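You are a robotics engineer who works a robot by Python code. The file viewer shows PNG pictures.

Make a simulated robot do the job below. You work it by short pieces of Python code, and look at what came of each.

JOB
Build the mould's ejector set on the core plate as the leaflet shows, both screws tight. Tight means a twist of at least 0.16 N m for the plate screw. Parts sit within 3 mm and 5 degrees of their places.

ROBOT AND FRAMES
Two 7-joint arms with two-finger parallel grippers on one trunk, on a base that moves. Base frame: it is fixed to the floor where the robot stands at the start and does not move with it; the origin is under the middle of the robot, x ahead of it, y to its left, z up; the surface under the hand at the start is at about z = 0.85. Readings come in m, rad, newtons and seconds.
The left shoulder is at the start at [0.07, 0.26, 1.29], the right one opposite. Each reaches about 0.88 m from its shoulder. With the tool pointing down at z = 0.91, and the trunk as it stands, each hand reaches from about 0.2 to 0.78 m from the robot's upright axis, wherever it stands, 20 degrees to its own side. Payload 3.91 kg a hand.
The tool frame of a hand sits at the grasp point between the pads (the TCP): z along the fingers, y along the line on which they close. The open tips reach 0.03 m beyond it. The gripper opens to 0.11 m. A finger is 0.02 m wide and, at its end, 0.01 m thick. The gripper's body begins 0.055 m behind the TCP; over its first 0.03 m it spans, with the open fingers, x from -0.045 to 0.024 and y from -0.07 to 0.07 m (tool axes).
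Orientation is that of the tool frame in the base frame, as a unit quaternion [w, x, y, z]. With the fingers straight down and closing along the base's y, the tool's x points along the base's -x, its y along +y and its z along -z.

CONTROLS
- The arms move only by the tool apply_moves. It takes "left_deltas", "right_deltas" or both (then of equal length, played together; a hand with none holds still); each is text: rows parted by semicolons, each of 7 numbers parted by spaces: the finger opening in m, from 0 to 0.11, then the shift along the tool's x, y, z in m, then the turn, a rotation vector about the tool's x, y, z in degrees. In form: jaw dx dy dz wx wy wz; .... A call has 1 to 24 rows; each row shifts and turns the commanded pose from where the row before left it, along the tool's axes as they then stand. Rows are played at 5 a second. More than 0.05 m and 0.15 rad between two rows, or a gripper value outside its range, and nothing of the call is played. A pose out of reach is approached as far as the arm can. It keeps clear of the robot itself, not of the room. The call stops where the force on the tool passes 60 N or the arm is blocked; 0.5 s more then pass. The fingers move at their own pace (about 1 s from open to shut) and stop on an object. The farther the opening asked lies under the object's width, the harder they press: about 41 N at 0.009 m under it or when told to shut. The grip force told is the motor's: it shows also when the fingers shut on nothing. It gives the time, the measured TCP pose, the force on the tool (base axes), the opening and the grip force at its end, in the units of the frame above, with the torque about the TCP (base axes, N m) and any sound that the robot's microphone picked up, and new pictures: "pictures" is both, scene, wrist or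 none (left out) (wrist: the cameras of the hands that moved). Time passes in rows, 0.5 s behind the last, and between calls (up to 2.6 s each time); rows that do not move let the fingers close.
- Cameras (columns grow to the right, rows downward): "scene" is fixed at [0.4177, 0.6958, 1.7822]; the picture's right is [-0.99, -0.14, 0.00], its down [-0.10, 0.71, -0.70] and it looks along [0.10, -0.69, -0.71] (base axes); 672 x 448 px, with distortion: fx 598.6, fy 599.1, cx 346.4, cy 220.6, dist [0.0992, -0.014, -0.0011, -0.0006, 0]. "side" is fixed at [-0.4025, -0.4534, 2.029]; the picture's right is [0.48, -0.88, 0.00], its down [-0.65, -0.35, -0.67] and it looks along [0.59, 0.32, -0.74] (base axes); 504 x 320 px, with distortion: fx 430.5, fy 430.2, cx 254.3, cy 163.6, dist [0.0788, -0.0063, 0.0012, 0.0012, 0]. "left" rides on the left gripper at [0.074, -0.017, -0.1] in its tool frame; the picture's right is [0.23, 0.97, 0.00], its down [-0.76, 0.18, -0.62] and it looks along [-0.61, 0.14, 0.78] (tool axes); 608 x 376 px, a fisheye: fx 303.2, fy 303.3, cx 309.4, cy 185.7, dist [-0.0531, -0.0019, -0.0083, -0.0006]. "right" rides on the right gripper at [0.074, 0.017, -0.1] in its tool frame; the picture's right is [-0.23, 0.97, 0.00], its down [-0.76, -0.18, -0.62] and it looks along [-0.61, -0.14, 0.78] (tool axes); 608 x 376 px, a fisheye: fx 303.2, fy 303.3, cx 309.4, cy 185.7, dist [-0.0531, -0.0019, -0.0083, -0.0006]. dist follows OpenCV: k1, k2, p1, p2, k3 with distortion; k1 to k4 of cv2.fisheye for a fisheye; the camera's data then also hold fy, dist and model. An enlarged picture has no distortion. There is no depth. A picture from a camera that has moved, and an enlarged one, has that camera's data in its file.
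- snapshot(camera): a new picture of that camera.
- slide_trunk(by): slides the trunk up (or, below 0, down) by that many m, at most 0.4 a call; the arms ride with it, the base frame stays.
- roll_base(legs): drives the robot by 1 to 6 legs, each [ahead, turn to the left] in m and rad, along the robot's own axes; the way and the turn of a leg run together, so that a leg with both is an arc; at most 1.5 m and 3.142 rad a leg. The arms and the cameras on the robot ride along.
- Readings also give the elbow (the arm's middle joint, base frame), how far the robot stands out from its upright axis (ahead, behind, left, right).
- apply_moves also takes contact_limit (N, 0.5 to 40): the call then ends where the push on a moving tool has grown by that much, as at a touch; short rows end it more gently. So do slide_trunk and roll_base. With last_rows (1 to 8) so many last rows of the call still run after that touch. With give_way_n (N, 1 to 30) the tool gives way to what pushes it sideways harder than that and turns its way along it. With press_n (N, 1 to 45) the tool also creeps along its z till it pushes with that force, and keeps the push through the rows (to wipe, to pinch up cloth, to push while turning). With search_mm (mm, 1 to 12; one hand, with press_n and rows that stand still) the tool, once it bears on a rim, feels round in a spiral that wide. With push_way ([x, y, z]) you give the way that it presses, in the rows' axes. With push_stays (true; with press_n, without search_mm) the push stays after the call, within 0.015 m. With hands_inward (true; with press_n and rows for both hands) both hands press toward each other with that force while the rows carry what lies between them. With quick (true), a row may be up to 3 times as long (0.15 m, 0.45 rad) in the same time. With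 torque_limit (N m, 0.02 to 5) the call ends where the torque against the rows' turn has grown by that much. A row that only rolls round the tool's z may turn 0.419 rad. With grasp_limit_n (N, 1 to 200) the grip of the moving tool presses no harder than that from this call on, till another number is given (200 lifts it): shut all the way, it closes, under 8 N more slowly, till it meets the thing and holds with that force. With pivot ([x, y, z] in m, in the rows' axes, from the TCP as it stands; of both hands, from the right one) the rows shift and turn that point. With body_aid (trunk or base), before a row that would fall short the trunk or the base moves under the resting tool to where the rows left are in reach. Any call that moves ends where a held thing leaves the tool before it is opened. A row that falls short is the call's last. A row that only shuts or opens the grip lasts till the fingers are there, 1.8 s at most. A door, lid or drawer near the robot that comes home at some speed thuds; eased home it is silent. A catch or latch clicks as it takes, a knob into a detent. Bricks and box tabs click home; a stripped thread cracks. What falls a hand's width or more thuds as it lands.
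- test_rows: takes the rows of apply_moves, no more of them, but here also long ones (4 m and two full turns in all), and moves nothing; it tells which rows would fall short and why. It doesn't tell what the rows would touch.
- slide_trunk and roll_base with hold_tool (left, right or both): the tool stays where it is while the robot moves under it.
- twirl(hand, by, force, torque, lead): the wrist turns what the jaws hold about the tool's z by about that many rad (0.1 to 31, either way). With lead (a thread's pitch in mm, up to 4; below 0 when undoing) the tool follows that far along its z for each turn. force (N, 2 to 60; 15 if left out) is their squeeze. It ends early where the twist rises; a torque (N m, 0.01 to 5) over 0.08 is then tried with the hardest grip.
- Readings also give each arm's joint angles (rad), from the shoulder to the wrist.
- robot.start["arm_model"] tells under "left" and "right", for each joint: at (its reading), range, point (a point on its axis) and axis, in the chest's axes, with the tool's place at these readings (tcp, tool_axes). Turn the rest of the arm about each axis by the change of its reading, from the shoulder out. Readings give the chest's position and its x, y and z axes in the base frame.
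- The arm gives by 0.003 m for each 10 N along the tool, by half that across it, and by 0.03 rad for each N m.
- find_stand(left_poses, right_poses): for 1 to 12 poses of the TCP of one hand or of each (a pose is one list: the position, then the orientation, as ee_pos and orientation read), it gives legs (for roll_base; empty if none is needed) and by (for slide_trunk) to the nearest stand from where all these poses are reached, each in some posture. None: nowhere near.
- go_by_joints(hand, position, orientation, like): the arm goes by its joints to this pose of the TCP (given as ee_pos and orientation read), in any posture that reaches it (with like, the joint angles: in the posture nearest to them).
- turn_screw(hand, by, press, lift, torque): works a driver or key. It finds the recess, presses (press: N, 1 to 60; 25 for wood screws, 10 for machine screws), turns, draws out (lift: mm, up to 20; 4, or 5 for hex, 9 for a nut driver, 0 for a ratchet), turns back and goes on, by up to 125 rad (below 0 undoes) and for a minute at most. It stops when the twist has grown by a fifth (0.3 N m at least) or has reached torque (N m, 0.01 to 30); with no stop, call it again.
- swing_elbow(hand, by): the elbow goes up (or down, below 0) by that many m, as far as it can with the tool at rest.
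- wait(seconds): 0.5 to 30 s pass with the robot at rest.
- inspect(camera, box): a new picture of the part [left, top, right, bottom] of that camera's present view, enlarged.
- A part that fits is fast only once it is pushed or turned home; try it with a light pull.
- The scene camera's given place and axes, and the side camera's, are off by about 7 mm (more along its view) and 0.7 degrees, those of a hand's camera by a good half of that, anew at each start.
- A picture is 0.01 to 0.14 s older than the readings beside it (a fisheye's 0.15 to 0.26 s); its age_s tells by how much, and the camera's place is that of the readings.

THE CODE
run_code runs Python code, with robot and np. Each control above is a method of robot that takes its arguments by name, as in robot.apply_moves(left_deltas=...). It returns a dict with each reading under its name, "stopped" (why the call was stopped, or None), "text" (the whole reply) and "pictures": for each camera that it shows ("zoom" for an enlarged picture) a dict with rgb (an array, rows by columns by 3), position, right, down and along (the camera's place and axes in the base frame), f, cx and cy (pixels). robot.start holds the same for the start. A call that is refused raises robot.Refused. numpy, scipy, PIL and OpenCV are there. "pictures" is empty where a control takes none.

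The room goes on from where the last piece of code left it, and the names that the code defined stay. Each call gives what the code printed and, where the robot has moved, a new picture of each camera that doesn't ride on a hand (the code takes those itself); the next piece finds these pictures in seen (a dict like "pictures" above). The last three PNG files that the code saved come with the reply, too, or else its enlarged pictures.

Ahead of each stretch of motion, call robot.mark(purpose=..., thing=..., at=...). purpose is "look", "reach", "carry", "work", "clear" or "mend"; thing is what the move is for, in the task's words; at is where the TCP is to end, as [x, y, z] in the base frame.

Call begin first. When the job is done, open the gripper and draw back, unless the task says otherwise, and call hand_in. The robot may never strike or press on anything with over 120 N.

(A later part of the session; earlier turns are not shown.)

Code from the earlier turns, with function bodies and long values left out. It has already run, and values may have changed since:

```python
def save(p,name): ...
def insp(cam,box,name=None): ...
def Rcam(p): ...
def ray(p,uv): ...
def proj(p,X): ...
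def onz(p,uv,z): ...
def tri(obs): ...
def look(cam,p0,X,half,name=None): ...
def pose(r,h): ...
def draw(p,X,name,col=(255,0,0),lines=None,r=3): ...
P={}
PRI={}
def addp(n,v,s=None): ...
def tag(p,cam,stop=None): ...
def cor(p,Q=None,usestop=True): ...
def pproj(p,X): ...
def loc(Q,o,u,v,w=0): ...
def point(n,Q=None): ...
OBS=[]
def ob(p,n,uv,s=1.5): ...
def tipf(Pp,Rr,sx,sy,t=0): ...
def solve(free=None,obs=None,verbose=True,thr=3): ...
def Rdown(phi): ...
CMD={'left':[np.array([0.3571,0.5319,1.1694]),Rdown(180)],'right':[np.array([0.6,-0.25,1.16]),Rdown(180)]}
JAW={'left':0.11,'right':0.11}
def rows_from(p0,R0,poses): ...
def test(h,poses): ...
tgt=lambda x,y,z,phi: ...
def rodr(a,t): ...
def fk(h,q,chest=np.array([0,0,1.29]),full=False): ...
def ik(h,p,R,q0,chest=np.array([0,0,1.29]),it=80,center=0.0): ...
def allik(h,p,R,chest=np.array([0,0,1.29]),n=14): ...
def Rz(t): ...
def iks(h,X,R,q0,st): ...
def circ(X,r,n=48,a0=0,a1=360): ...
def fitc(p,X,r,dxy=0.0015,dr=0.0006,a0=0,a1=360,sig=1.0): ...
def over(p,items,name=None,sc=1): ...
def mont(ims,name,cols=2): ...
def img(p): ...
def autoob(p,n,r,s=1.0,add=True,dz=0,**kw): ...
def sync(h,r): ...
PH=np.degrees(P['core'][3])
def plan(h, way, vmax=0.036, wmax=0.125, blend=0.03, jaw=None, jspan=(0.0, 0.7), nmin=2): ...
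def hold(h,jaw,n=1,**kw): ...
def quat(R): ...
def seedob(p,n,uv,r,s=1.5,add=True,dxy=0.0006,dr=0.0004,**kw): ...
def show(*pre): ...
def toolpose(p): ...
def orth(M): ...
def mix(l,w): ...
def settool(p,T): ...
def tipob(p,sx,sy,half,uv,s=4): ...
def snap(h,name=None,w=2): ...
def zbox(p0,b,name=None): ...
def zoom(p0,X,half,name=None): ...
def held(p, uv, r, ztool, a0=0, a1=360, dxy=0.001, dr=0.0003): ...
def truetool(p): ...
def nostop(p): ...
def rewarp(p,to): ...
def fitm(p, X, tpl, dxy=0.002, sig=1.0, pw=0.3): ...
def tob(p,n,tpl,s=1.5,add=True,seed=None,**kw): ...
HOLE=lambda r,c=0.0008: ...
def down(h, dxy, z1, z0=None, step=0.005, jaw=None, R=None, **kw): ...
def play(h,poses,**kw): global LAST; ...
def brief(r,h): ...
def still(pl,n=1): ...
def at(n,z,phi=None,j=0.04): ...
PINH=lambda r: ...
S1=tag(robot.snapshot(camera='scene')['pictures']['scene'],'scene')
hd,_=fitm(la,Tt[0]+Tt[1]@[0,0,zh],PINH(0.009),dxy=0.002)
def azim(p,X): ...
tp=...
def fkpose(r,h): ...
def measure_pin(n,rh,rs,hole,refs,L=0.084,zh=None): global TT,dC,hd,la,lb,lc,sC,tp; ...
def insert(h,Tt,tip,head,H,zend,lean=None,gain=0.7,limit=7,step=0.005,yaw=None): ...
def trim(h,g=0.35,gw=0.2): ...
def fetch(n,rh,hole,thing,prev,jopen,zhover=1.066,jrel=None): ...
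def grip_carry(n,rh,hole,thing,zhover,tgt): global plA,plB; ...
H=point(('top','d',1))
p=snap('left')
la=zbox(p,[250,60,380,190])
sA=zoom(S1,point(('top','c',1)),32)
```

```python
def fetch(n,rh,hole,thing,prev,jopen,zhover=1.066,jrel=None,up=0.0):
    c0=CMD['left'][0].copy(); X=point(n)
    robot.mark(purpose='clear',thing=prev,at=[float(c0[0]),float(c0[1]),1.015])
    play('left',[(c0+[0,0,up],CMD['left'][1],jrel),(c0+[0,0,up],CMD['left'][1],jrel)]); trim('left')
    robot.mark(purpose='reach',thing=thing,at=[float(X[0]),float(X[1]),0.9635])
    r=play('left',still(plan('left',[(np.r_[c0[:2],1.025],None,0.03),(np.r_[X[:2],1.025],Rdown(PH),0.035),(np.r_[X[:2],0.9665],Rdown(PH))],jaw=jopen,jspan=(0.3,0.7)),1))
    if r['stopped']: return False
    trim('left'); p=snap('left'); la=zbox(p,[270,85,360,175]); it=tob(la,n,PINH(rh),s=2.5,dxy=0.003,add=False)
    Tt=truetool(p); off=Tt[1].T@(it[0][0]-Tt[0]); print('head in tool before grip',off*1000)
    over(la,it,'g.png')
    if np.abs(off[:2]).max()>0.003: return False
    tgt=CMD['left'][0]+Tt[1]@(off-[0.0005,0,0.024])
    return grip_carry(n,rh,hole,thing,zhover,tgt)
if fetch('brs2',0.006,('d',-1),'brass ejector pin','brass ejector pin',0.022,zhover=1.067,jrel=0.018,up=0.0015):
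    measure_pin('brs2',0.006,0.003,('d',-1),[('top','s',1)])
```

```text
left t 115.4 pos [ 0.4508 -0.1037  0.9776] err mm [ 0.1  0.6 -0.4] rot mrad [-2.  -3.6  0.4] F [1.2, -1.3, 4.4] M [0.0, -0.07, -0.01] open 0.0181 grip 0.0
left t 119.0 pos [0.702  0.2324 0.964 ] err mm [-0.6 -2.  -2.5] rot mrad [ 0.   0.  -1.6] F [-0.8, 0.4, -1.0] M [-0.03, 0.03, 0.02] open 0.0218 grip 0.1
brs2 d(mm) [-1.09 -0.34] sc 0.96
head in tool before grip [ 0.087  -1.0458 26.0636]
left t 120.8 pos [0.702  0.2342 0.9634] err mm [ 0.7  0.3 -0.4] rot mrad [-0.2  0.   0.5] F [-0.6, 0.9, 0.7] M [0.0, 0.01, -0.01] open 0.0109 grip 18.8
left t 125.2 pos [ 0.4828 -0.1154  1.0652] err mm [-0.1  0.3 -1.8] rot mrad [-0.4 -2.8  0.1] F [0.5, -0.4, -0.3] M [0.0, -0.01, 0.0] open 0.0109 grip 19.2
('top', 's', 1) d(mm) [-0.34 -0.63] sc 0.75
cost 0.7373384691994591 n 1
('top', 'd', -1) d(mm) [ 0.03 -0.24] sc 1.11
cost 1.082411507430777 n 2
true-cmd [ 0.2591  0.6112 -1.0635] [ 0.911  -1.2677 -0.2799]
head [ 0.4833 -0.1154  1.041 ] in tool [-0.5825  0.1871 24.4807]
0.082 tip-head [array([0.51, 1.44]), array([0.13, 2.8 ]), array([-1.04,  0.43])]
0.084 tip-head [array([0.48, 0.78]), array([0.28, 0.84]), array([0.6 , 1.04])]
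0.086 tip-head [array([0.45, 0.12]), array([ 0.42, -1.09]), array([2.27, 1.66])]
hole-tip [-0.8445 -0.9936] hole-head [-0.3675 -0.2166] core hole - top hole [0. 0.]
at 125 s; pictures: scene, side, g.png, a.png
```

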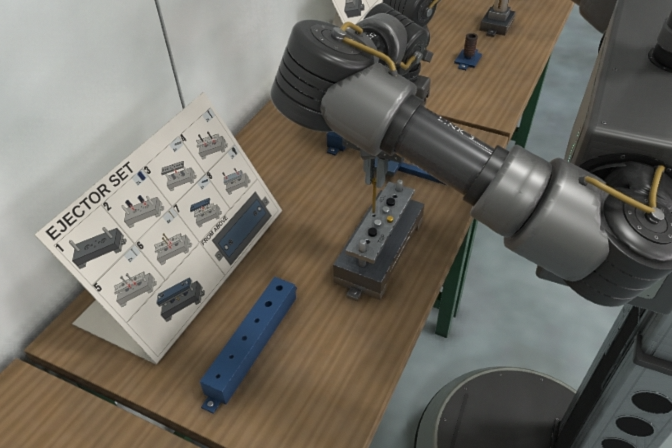

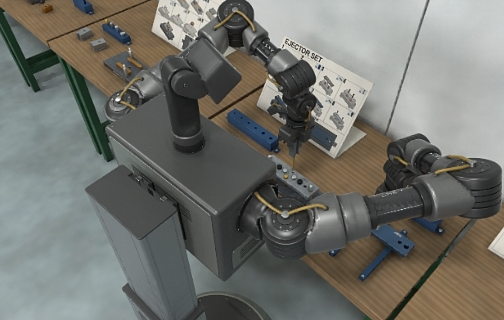

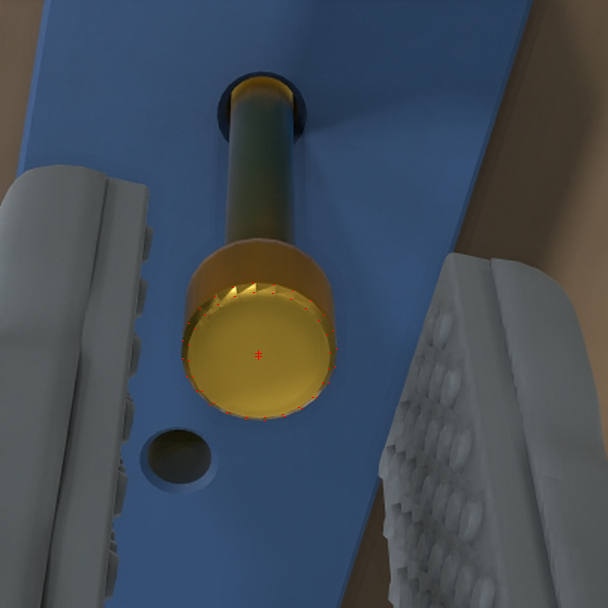

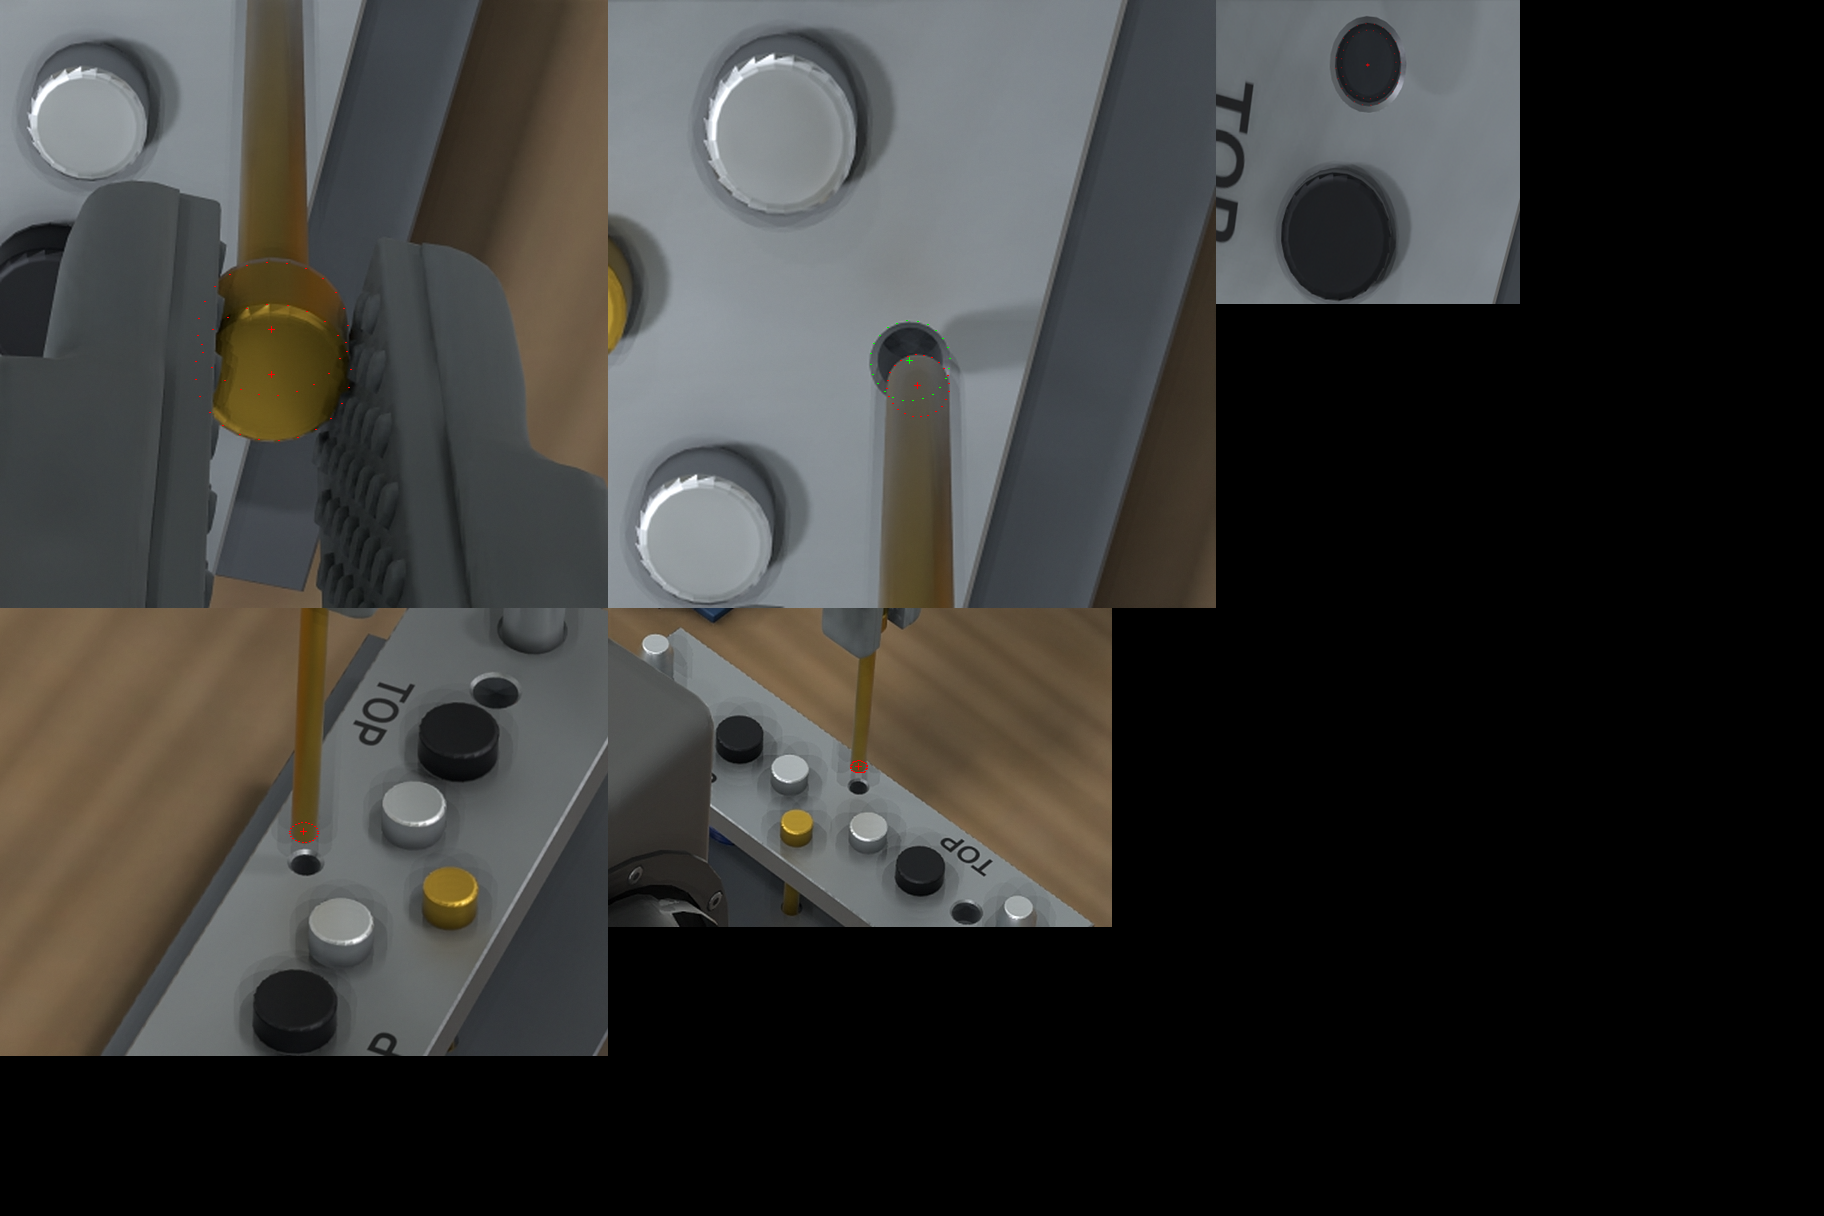

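```python
H=point(('top','d',-1))
r=insert('left',TT,tp,hd,H,0.9783,lean=[0.00045,0.0008],gain=0.8,limit=6)
p=snap('left'); la=zbox(p,[250,60,380,190]); sA=zoom(S1,point(('top','c',1)),32)
mont([img(la),img(sA)],'a.png')
```

```text
tilt fix mrad [-7.6647  4.3114  0.    ] shift mm [-0.2753  0.0785]
left t 129.2 pos [ 0.4833 -0.1158  0.9798] err mm [ 0.5 -0.8  1.5] rot mrad [4.4 0.6 0.3] F [3.7, -1.0, 0.1] M [-0.02, -0.09, -0.03] open 0.0109 grip 19.0
at 129 s; pictures: scene, side, a.png
```

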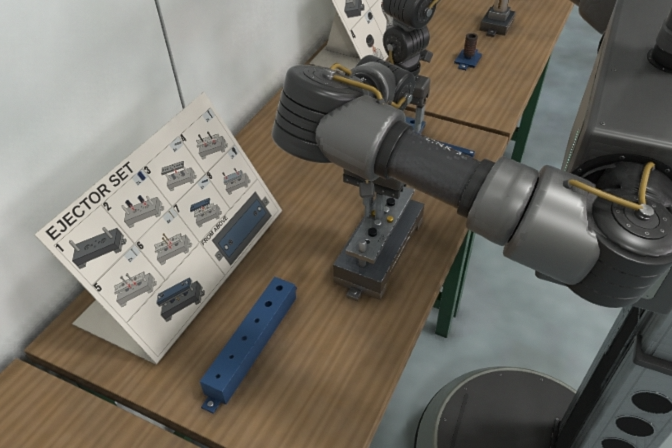

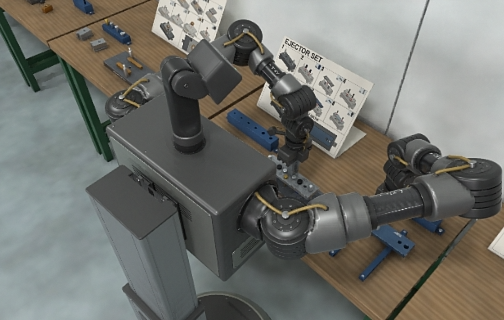

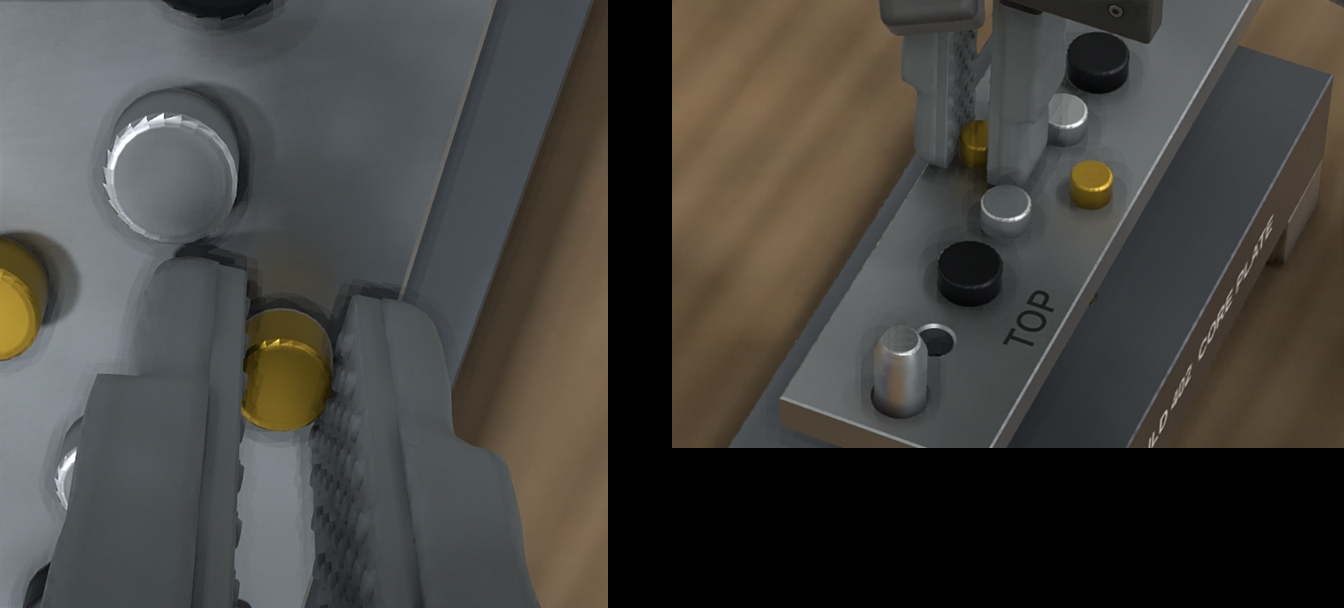

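```python
c0=CMD['left'][0].copy(); park=np.array([0.55,0.25,1.07])
robot.mark(purpose='clear',thing='brass ejector pin',at=park.tolist())
play('left',[(c0+[0,0,0.001],CMD['left'][1],0.018)]*2)
r=play('left',plan('left',[(np.r_[c0[:2],1.06],None,0.035),(park,Rdown(PH))],jaw=0.08,jspan=(0.35,0.9)))
S1=tag(robot.snapshot(camera='scene')['pictures']['scene'],'scene'); D1=tag(robot.snapshot(camera='side')['pictures']['side'],'side')
sA=zoom(S1,point(('top','c',1)),45); dA=zoom(D1,point(('top','c',-1)),25)
HH=[(point(('top',f,s))+[0,0,0.008],r_) for f,r_ in (('b',0.009),('c',0.007),('d',0.006)) for s in (1,-1)]
mont([over(sA,HH),over(dA,HH)],'a.png')
trim('right'); pr6=snap('right','b.png'); r6a=zbox(pr6,[200,0,400,20]); r6b=zoom(pr6,point(('blue','s',1)),28); r6c=zoom(pr6,point('scr2'),35); r6d=zoom(pr6,point('keyhole')+[0,0,0.03],50)
ia=tob(r6a,('blue','a',-1),HOLE(0.0074),s=1.2,dxy=0.004)+tob(r6a,('blue','s',-1),HOLE(0.0053),s=1.2,dxy=0.004)
ib=tob(r6b,('blue','a',1),HOLE(0.0074),s=2,dxy=0.004)+tob(r6b,('blue','s',1),HOLE(0.0053),s=2,dxy=0.004)
mont([over(r6a,ia),over(r6b,ib),over(r6c,[(point('scr1'),0.008),(point('scr2'),0.008)]),over(r6d,[(point('keyhole'),0.005)])],'c.png')
```

```text
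left t 130.2 pos [ 0.4801 -0.1161  0.9792] err mm [-2.7 -1.1 -0.1] rot mrad [4.4 0.6 0.3] F [0.0, 0.0, -0.9] M [-0.04, -0.03, -0.02] open 0.018 grip 0.0
left t 133.7 pos [0.5496 0.2506 1.0709] err mm [-0.4  0.6  0.9] rot mrad [ 4.8  3.5 -7.1] F [-0.6, -0.2, -0.2] M [-0.03, 0.0, -0.05] open 0.0797 grip 0.1
('blue', 'a', -1) d(mm) [-0.46 -1.45] sc 0.79
('blue', 's', -1) d(mm) [-0.39 -1.49] sc 0.94
('blue', 'a', 1) d(mm) [-0.28 -1.23] sc 0.81
('blue', 's', 1) d(mm) [-0.3  -1.21] sc 0.84
at 134 s; pictures: scene, side, a.png, b.png, c.png
```

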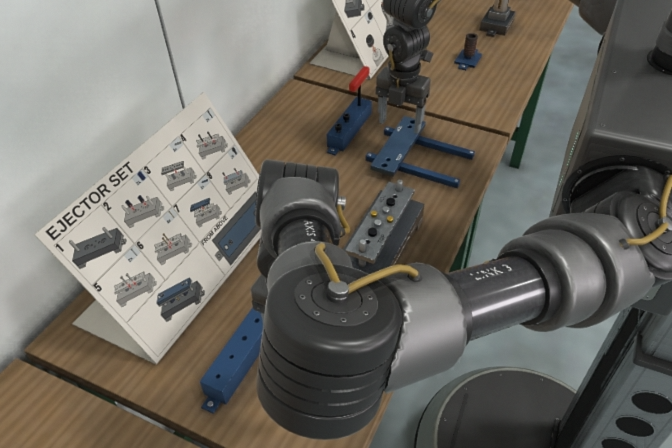

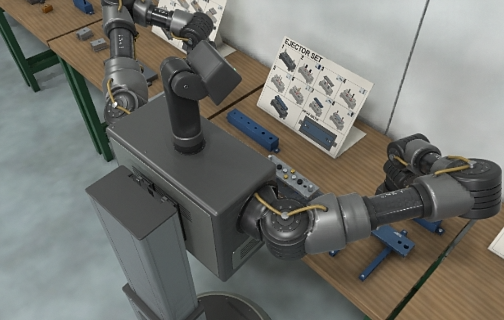

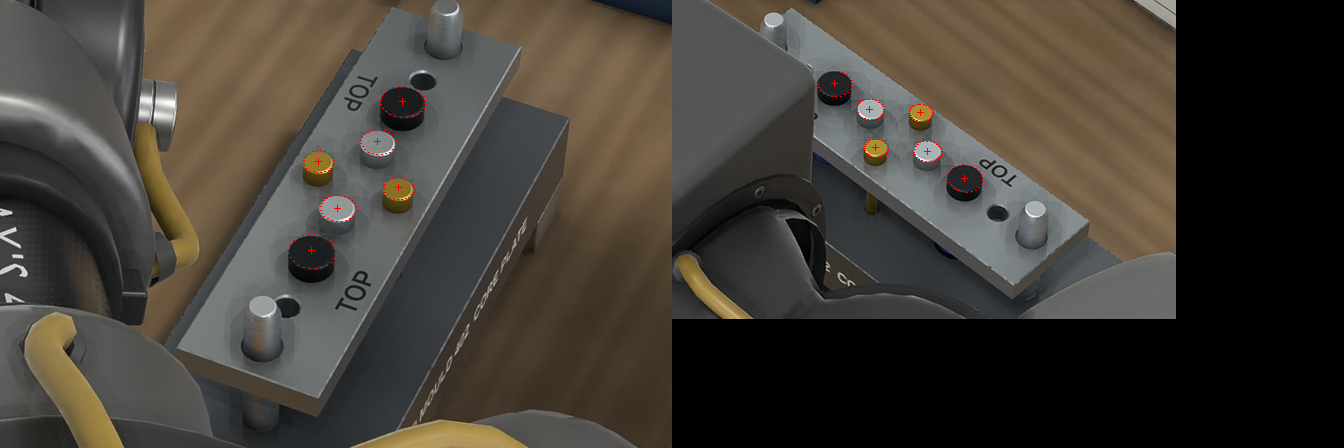

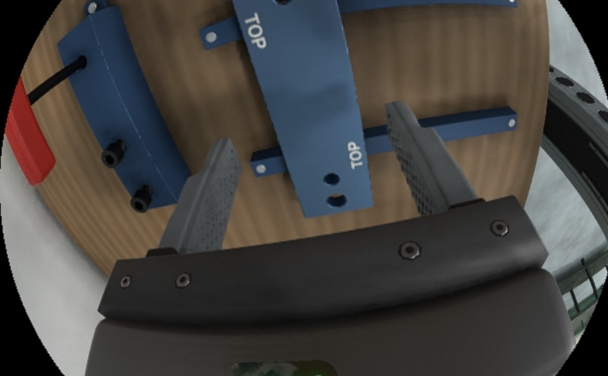

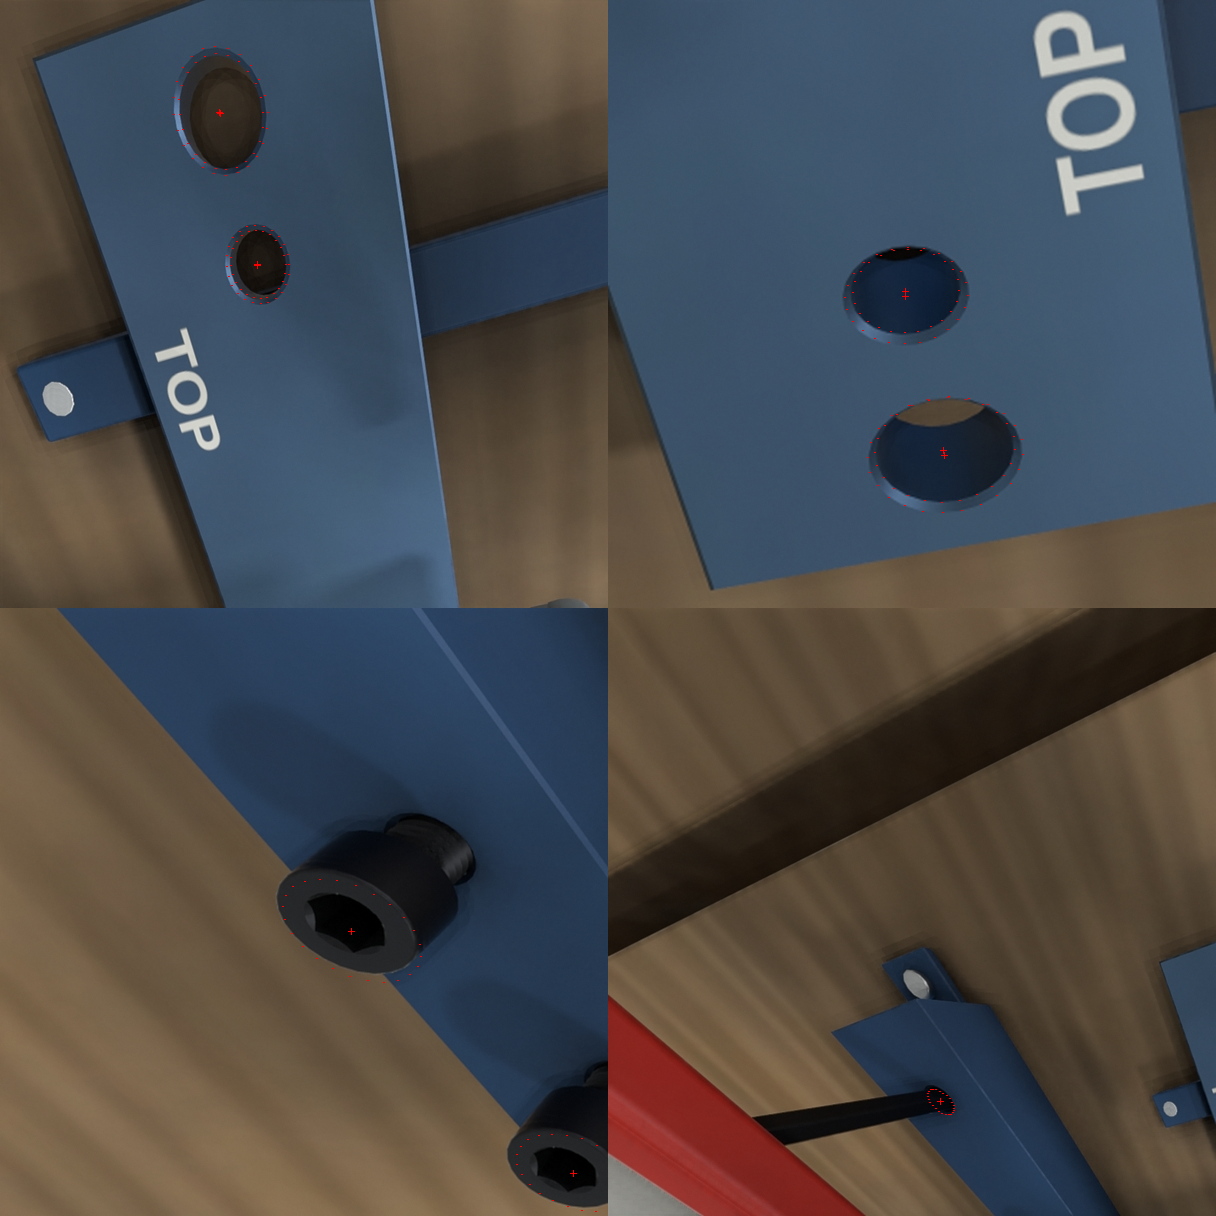

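```python
seedob(r6c,'scr2',(347,921-608),0.0078,s=2); r6e=zoom(pr6,point('scr1'),25); c1=seedob(r6e,'scr1',pproj(cor(r6e),point('scr1')+[0.0003,-0.001,0])[0],0.0078,s=2,dxy=0.0015)
ob(r6a,'rail2',(58,398),1.2); ob(r6d,'keyhole',(940-608,1100-608),1.5)
used={'st_'+o[0]['stop'] for o in OBS if o[0].get('stop')}
def full(): 
    used={'st_'+o[0]['stop'] for o in OBS if o[0].get('stop')}
    return solve([n for n in P if (not n.startswith('st_') or n in used) and n not in('gh','bh')])
SD=full(); show('cam_r','core','blue','pt_scr','pt_key','st_'+pr6['stop'],'hg')
Tt=truetool(pr6); print(Tt[0]-CMD['right'][0]); CMD['right'][0]+=0.7*(Tt[0]-CMD['right'][0])
b=P['blue']; PB=np.degrees(b[3])+180
robot.mark(purpose='reach',thing='blue plate',at=[float(b[0]),float(b[1]),0.898])
r=play('right',plan('right',[(np.r_[b[:2],0.898],Rdown(PB))],vmax=0.025,jaw=0.072))
r=hold('right',0.0,1)
pr7=snap('right'); r7a=zbox(pr7,[180,0,400,20]); r7b=zbox(pr7,[215,0,315,40])
ia=tob(r7a,('blue','a',-1),HOLE(0.0074),s=1.2,dxy=0.004,add=False)+tob(r7a,('blue','s',-1),HOLE(0.0053),s=1.2,dxy=0.004,add=False)
mont([over(r7a,ia),img(r7b),over(r6e,[c1])],'a.png',3)
```

```text
scr2 d(mm) [-0.93 -1.2 ] r 8.07 uv [347.5 313.7]
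scr1 d(mm) [ 0.15 -1.35] r 8.13 uv [316.1 281.4]
cost 70.28500643725559 n 234
cam_right [-0.0003  0.0015  0.002  -0.0071  0.0006  0.0092] [0.0003 0.0004 0.0005 0.0016 0.0013 0.0011]
core [ 0.4667 -0.1108  0.9049  1.2651] [0.0002 0.0002 0.0006 0.0014]
blue [ 0.4545 -0.4314  0.8795  1.2655] [0.0003 0.0003 0.0007 0.0014]
hg [0.0643] [0.0004]
pt_scr1 [ 0.6034 -0.4417  0.9081] [0.0006 0.0004 0.0009]
pt_scr2 [ 0.5899 -0.4847  0.9081] [0.0005 0.0004 0.0008]
pt_keyhole [ 0.5673 -0.5563  0.8894] [0.0006 0.0006 0.0011]
st_r45 [ 0.0003  0.0007  0.0006 -0.0006 -0.0002 -0.0002] [0.0003 0.0004 0.0004 0.0012 0.001  0.001 ]
[ 0.0007  0.0004 -0.0005]
right t 135.0 pos [ 0.455  -0.4327  0.8956] err mm [ 0.5 -1.3 -2.4] rot mrad [ 0.4  2.8 -1.3] F [0.3, -0.4, -0.5] M [0.02, 0.04, -0.03] open 0.073 grip 0.0
right t 136.4 pos [ 0.4545 -0.4327  0.8956] err mm [-0.  -1.3 -2.4] rot mrad [-0.   0.  -1.3] F [0.8, -0.2, 0.3] M [0.15, 0.18, 0.06] open 0.0576 grip 40.9
('blue', 'a', -1) d(mm) [-0.16 -0.8 ] sc 0.68
('blue', 's', -1) d(mm) [-0.07 -0.73] sc 0.82
at 136 s; pictures: scene, side, a.png
```

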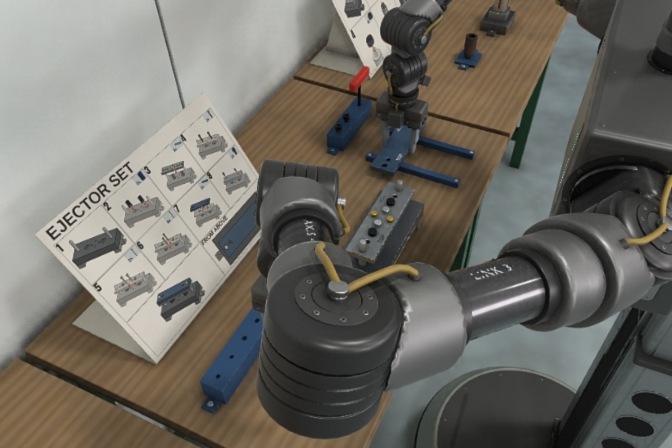

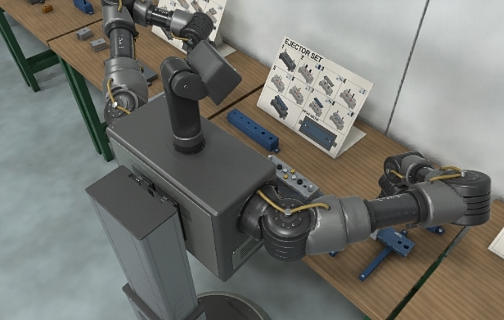

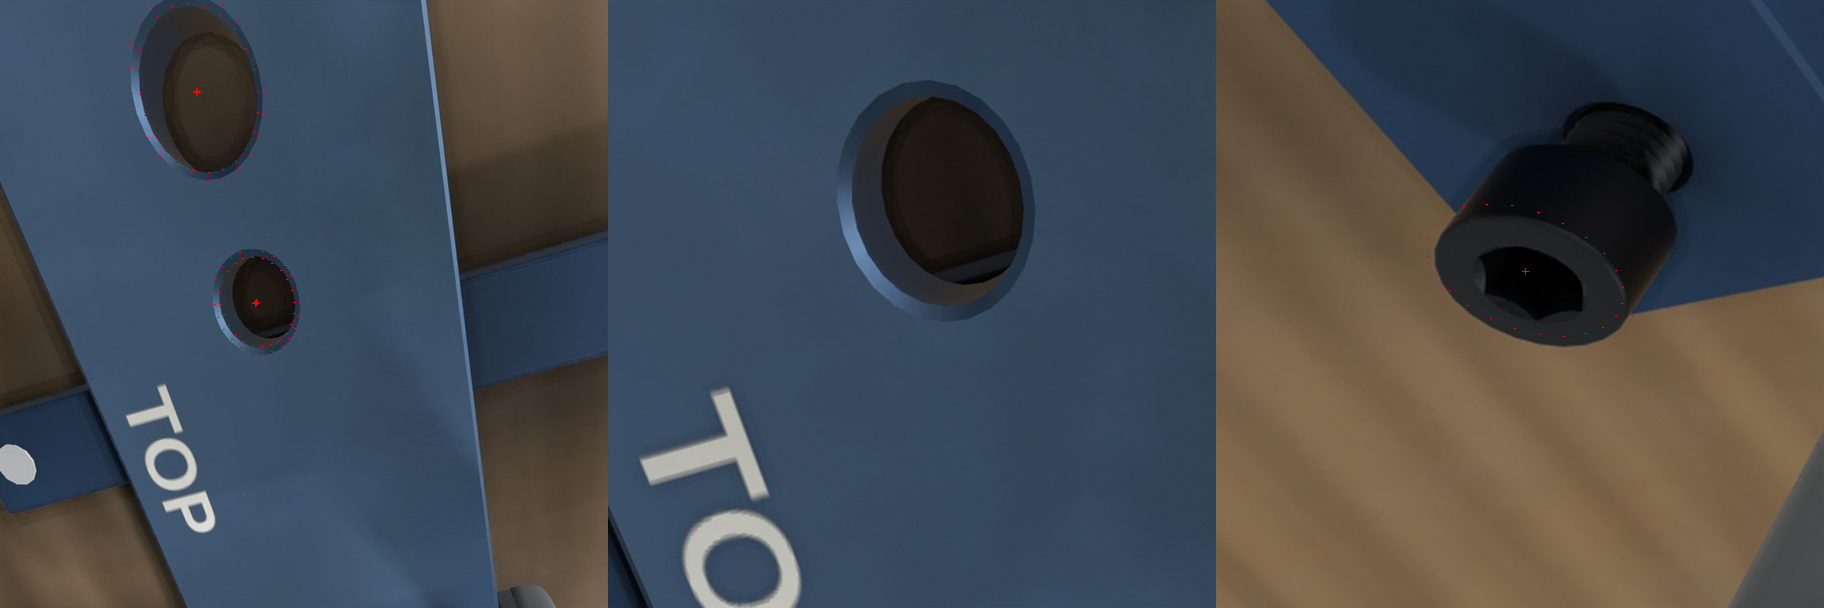

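```python
k=len(OBS)
tob(r7a,('blue','a',-1),HOLE(0.0074),s=1.2,dxy=0.003); tob(r7a,('blue','s',-1),HOLE(0.0053),s=1.2,dxy=0.003); tob(r7b,('blue','s',-1),HOLE(0.0053),s=2,dxy=0.003); ob(r7a,'rail2',(17,464),1.5)
PRI['st_'+pr7['stop']]=(np.zeros(6),np.array([0.0012]*3+[0.002]*3))
solve(['st_'+pr7['stop']],OBS[k:])
Tt=truetool(pr7); bt=Tt[1].T@(P['blue'][:3]-Tt[0]); print('plate top centre in tool',bt,Tt[0]-CMD['right'][0])
CMD['right'][0]+=0.5*(Tt[0]-CMD['right'][0])
co=P['core']; PC=np.degrees(co[3])+180; c0=CMD['right'][0].copy(); xy=co[:2]-(Rdown(PC)@bt)[:2]
robot.mark(purpose='carry',thing='blue plate',at=[float(xy[0]),float(xy[1]),0.979])
r=play('right',still(plan('right',[(np.r_[c0[:2],0.975],None,0.05),(np.r_[c0[:2]+0.25*(xy-c0[:2]),1.032],None,0.04),(np.r_[xy,1.032],None,0.02),(np.r_[xy,1.011],Rdown(PC))],vmax=0.032),2))
trim('right'); pr8=snap('right','b.png'); r8a=zbox(pr8,[180,0,400,20]); r8b=zbox(pr8,[215,0,315,40])
sA=zoom(S1,point(('core','g',1)),40); dA=zoom(D1,point(('core','g',1)),25)
mont([img(r8a),img(r8b),img(sA),img(dA)],'a.png',2)
```

```text
('blue', 'a', -1) d(mm) [-0.17 -0.8 ] sc 0.68
('blue', 's', -1) d(mm) [-0.07 -0.73] sc 0.82
('blue', 's', -1) d(mm) [-0.28 -0.68] sc 0.52
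cost 0.9572810440108741 n 4
plate top centre in tool [0.0003 0.0001 0.0173] [ 0.0002  0.0003 -0.0012]
right t 140.7 pos [ 0.4676 -0.1118  1.0125] err mm [ 0.7 -1.3  1.5] rot mrad [ 0.4  2.8 -0.9] F [-1.4, 0.2, -11.9] M [-0.01, 0.02, -0.01] open 0.0576 grip 41.0
at 141 s; pictures: scene, side, b.png, a.png
```

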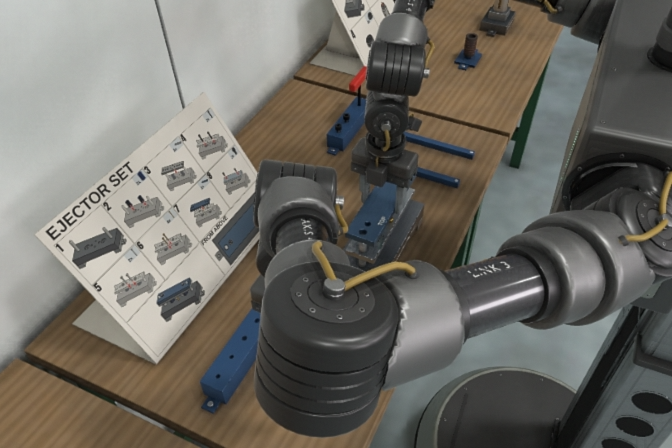

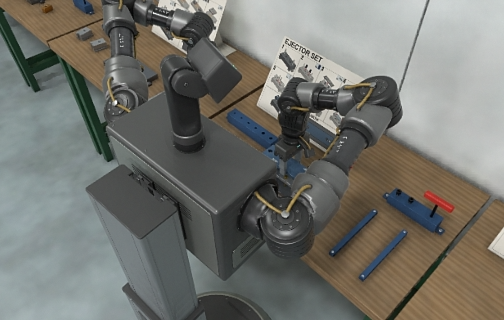

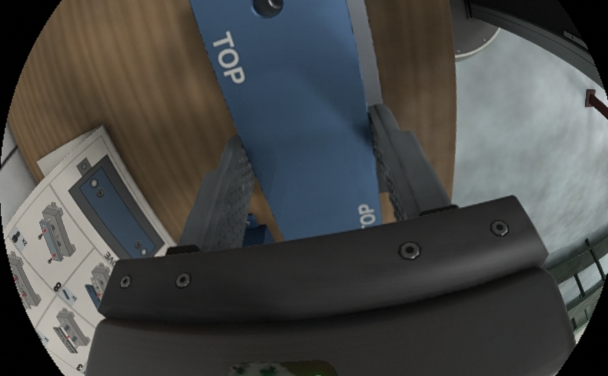

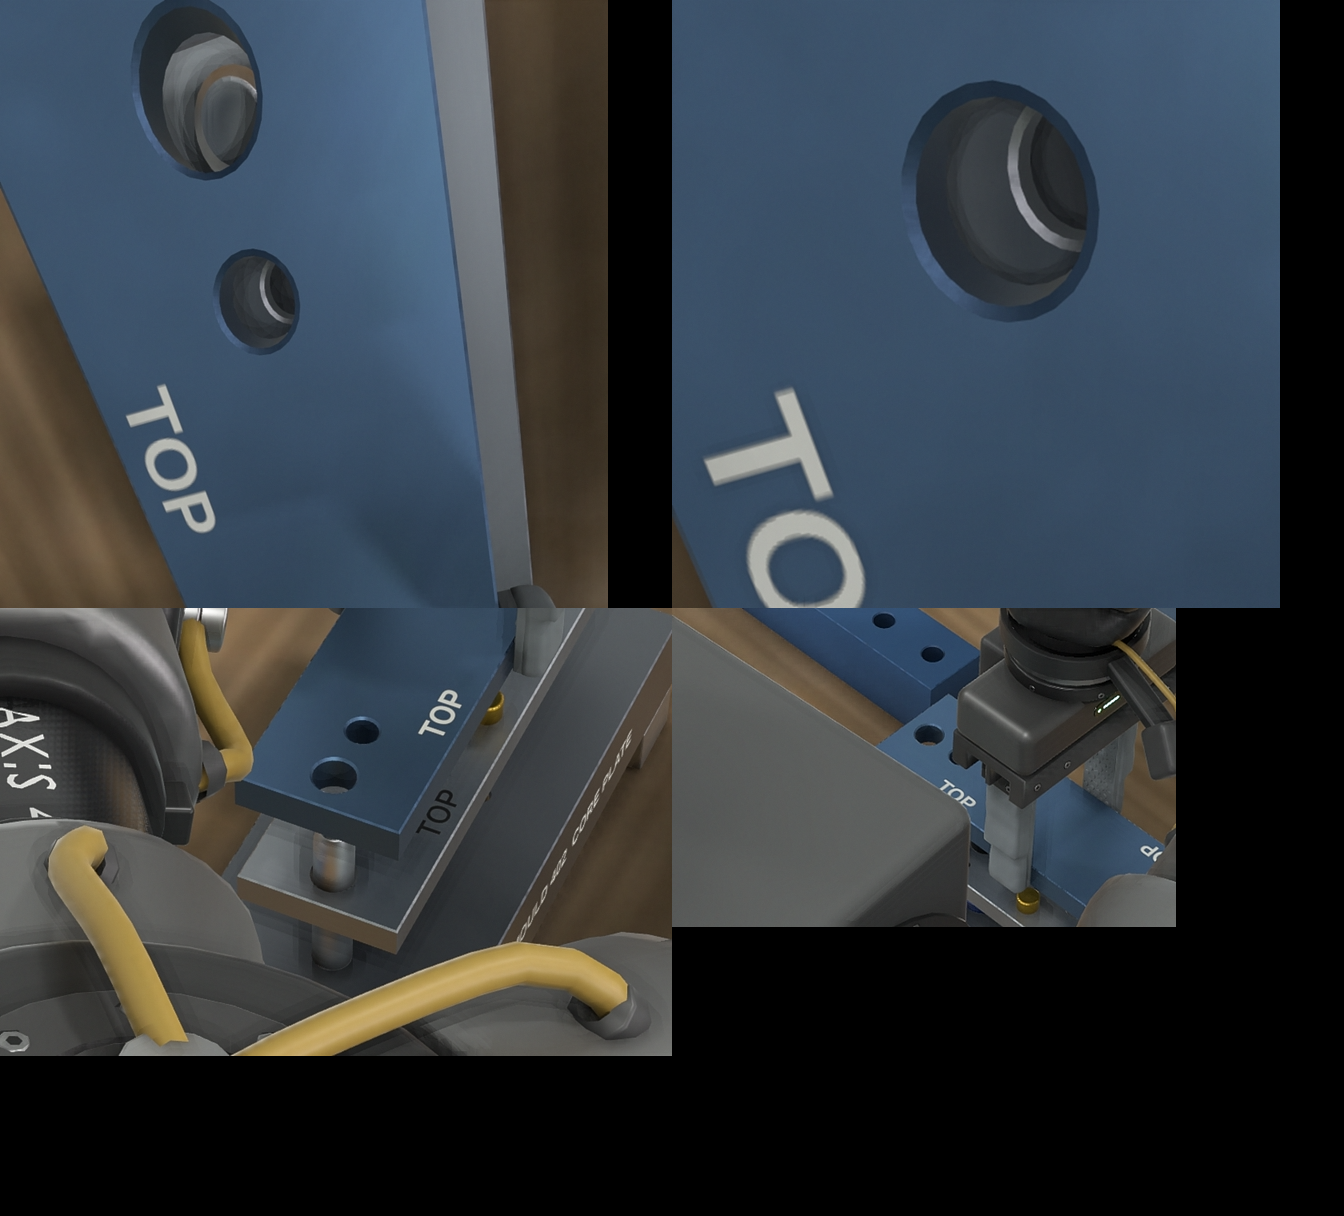

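```python
Tt=truetool(pr8); addp('bh',np.r_[Tt[0]+Tt[1]@bt,co[3]],[.003,.003,.0008,.01]); k=len(OBS)
ia=tob(r8a,('bh','a',-1),HOLE(0.0073),s=1.2,dxy=0.002)+tob(r8a,('bh','s',-1),HOLE(0.0053),s=1.2,dxy=0.002)
ia+=tob(r8a,('core','g',-1),[(0,0.0043,PC-60,PC+120),(-0.0006,0.005,PC-60,PC+120)],s=1.5,seed=(230,122),dxy=0.001)
ib=tob(r8b,('bh','s',-1),HOLE(0.0053),s=2,dxy=0.002)
ic=tob(sA,('bh','a',1),HOLE(0.0073),s=0.8,dxy=0.003)+tob(sA,('bh','s',1),HOLE(0.0053),s=0.8,dxy=0.003)
idd=tob(dA,('bh','a',1),HOLE(0.0073),s=0.8,dxy=0.003)
mont([over(r8a,ia),over(sA,ic),over(dA,idd)],'a.png',2)
solve(['bh','st_'+pr8['stop']],OBS[k:]); del OBS[k:]
print(P['bh'],P['core'])
for s in(1,-1): print(s,(point(('bh','a',s))-point(('core','g',s)))*1000)
print(truetool(pr8)[0]-CMD['right'][0])
```

```text
('bh', 'a', -1) d(mm) [0.18 0.06] sc 0.8
('bh', 's', -1) d(mm) [ 0.16 -0.08] sc 0.7
('core', 'g', -1) d(mm) [-0.39 -0.36] sc 0.63
('bh', 's', -1) d(mm) [ 0.07 -0.12] sc 0.45
('bh', 'a', 1) d(mm) [ 0.78 -0.38] sc 1.03
('bh', 's', 1) d(mm) [ 0.68 -0.51] sc 1.29
('bh', 'a', 1) d(mm) [1.64 0.53] sc 1.3
cost 2.933141743337208 n 7
[ 0.4674 -0.1113  0.9947  1.2631] [ 0.4667 -0.1108  0.9049  1.2651]
1 [ 0.8626 -0.5998 25.5344]
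-1 [ 0.522  -0.4919 25.5344]
[ 0.0003 -0.      0.0004]
at 141 s; pictures: a.png
```

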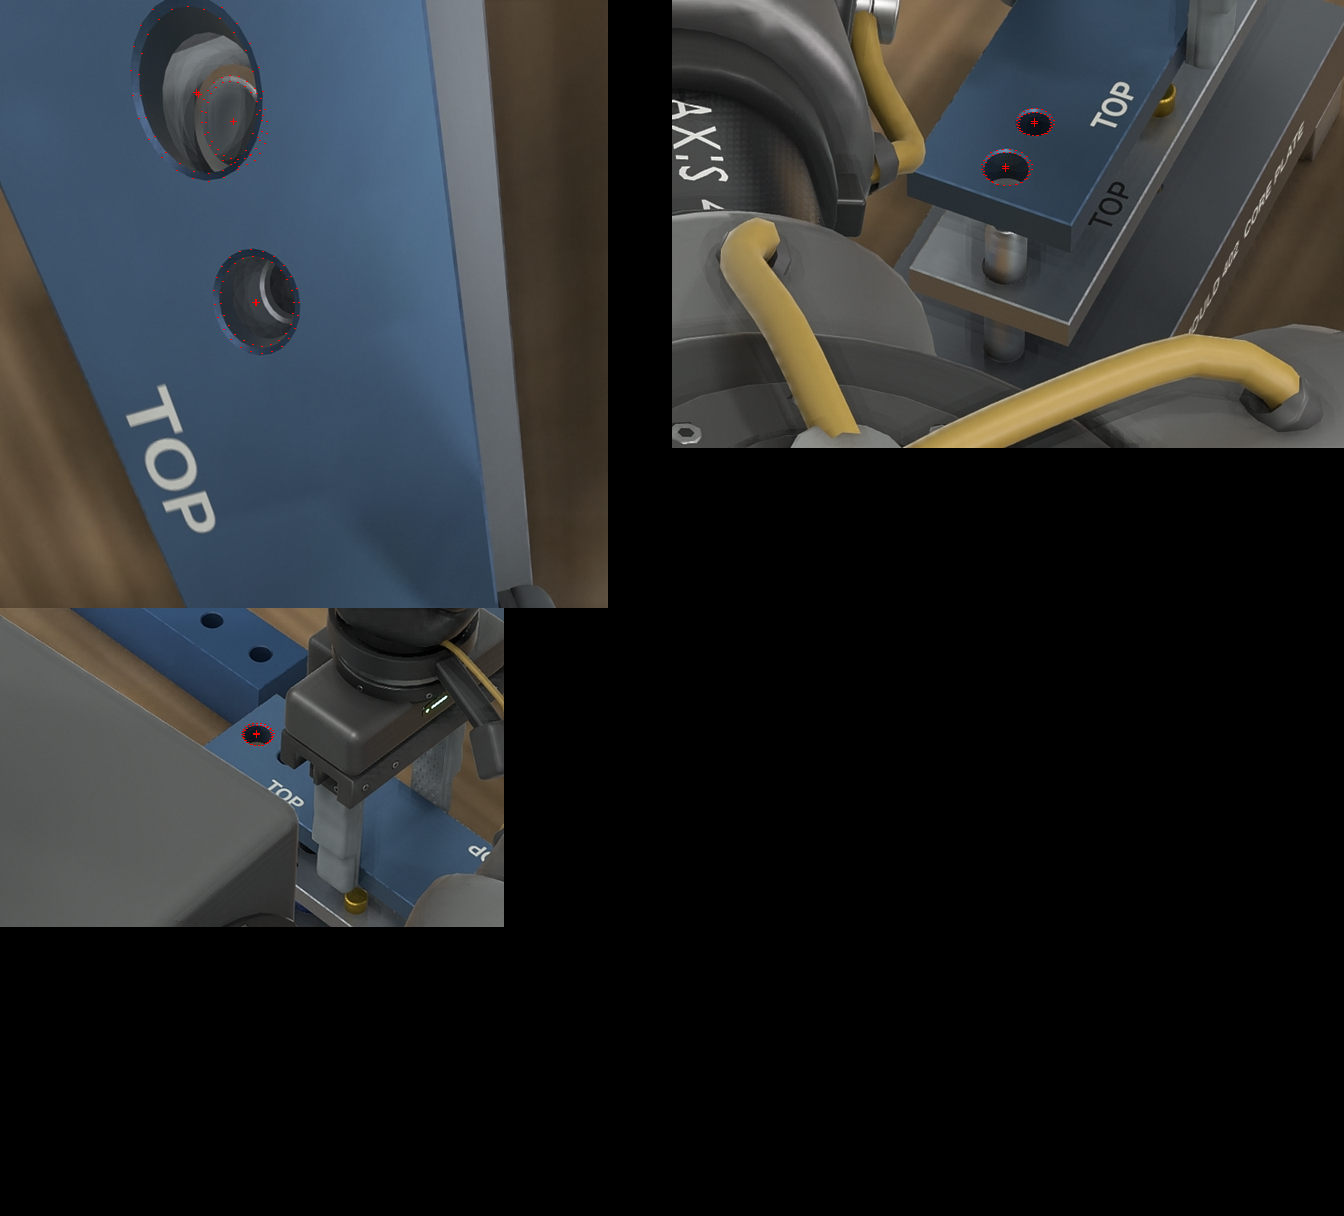

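```python
r=down('right',np.array([-0.0006,0.0005]),0.973,step=0.004,contact_limit=11)
sA=zoom(S1,point(('core','g',1))-[0,0,0.01],40); dA=zoom(D1,point(('core','g',-1))-[0,0,0.01],25); p=snap('right'); ra=zbox(p,[180,0,400,20])
mont([img(sA),img(dA),img(ra)],'a.png',2)
```

```text
right t 143.5 pos [ 0.4671 -0.1111  0.9788] err mm [ 0.7 -0.7  0. ] rot mrad [-1.1  1.1 -0.7] F [-1.7, 0.6, -12.0] M [-0.01, -0.03, 0.01] open 0.0576 grip 40.9
    ["stopped in row 10 (right hand): the force on the tool changed by as much as was asked; the commanded pose now lies on the row's line, as far along as the tool got"]
at 143 s; pictures: scene, side, a.png
```

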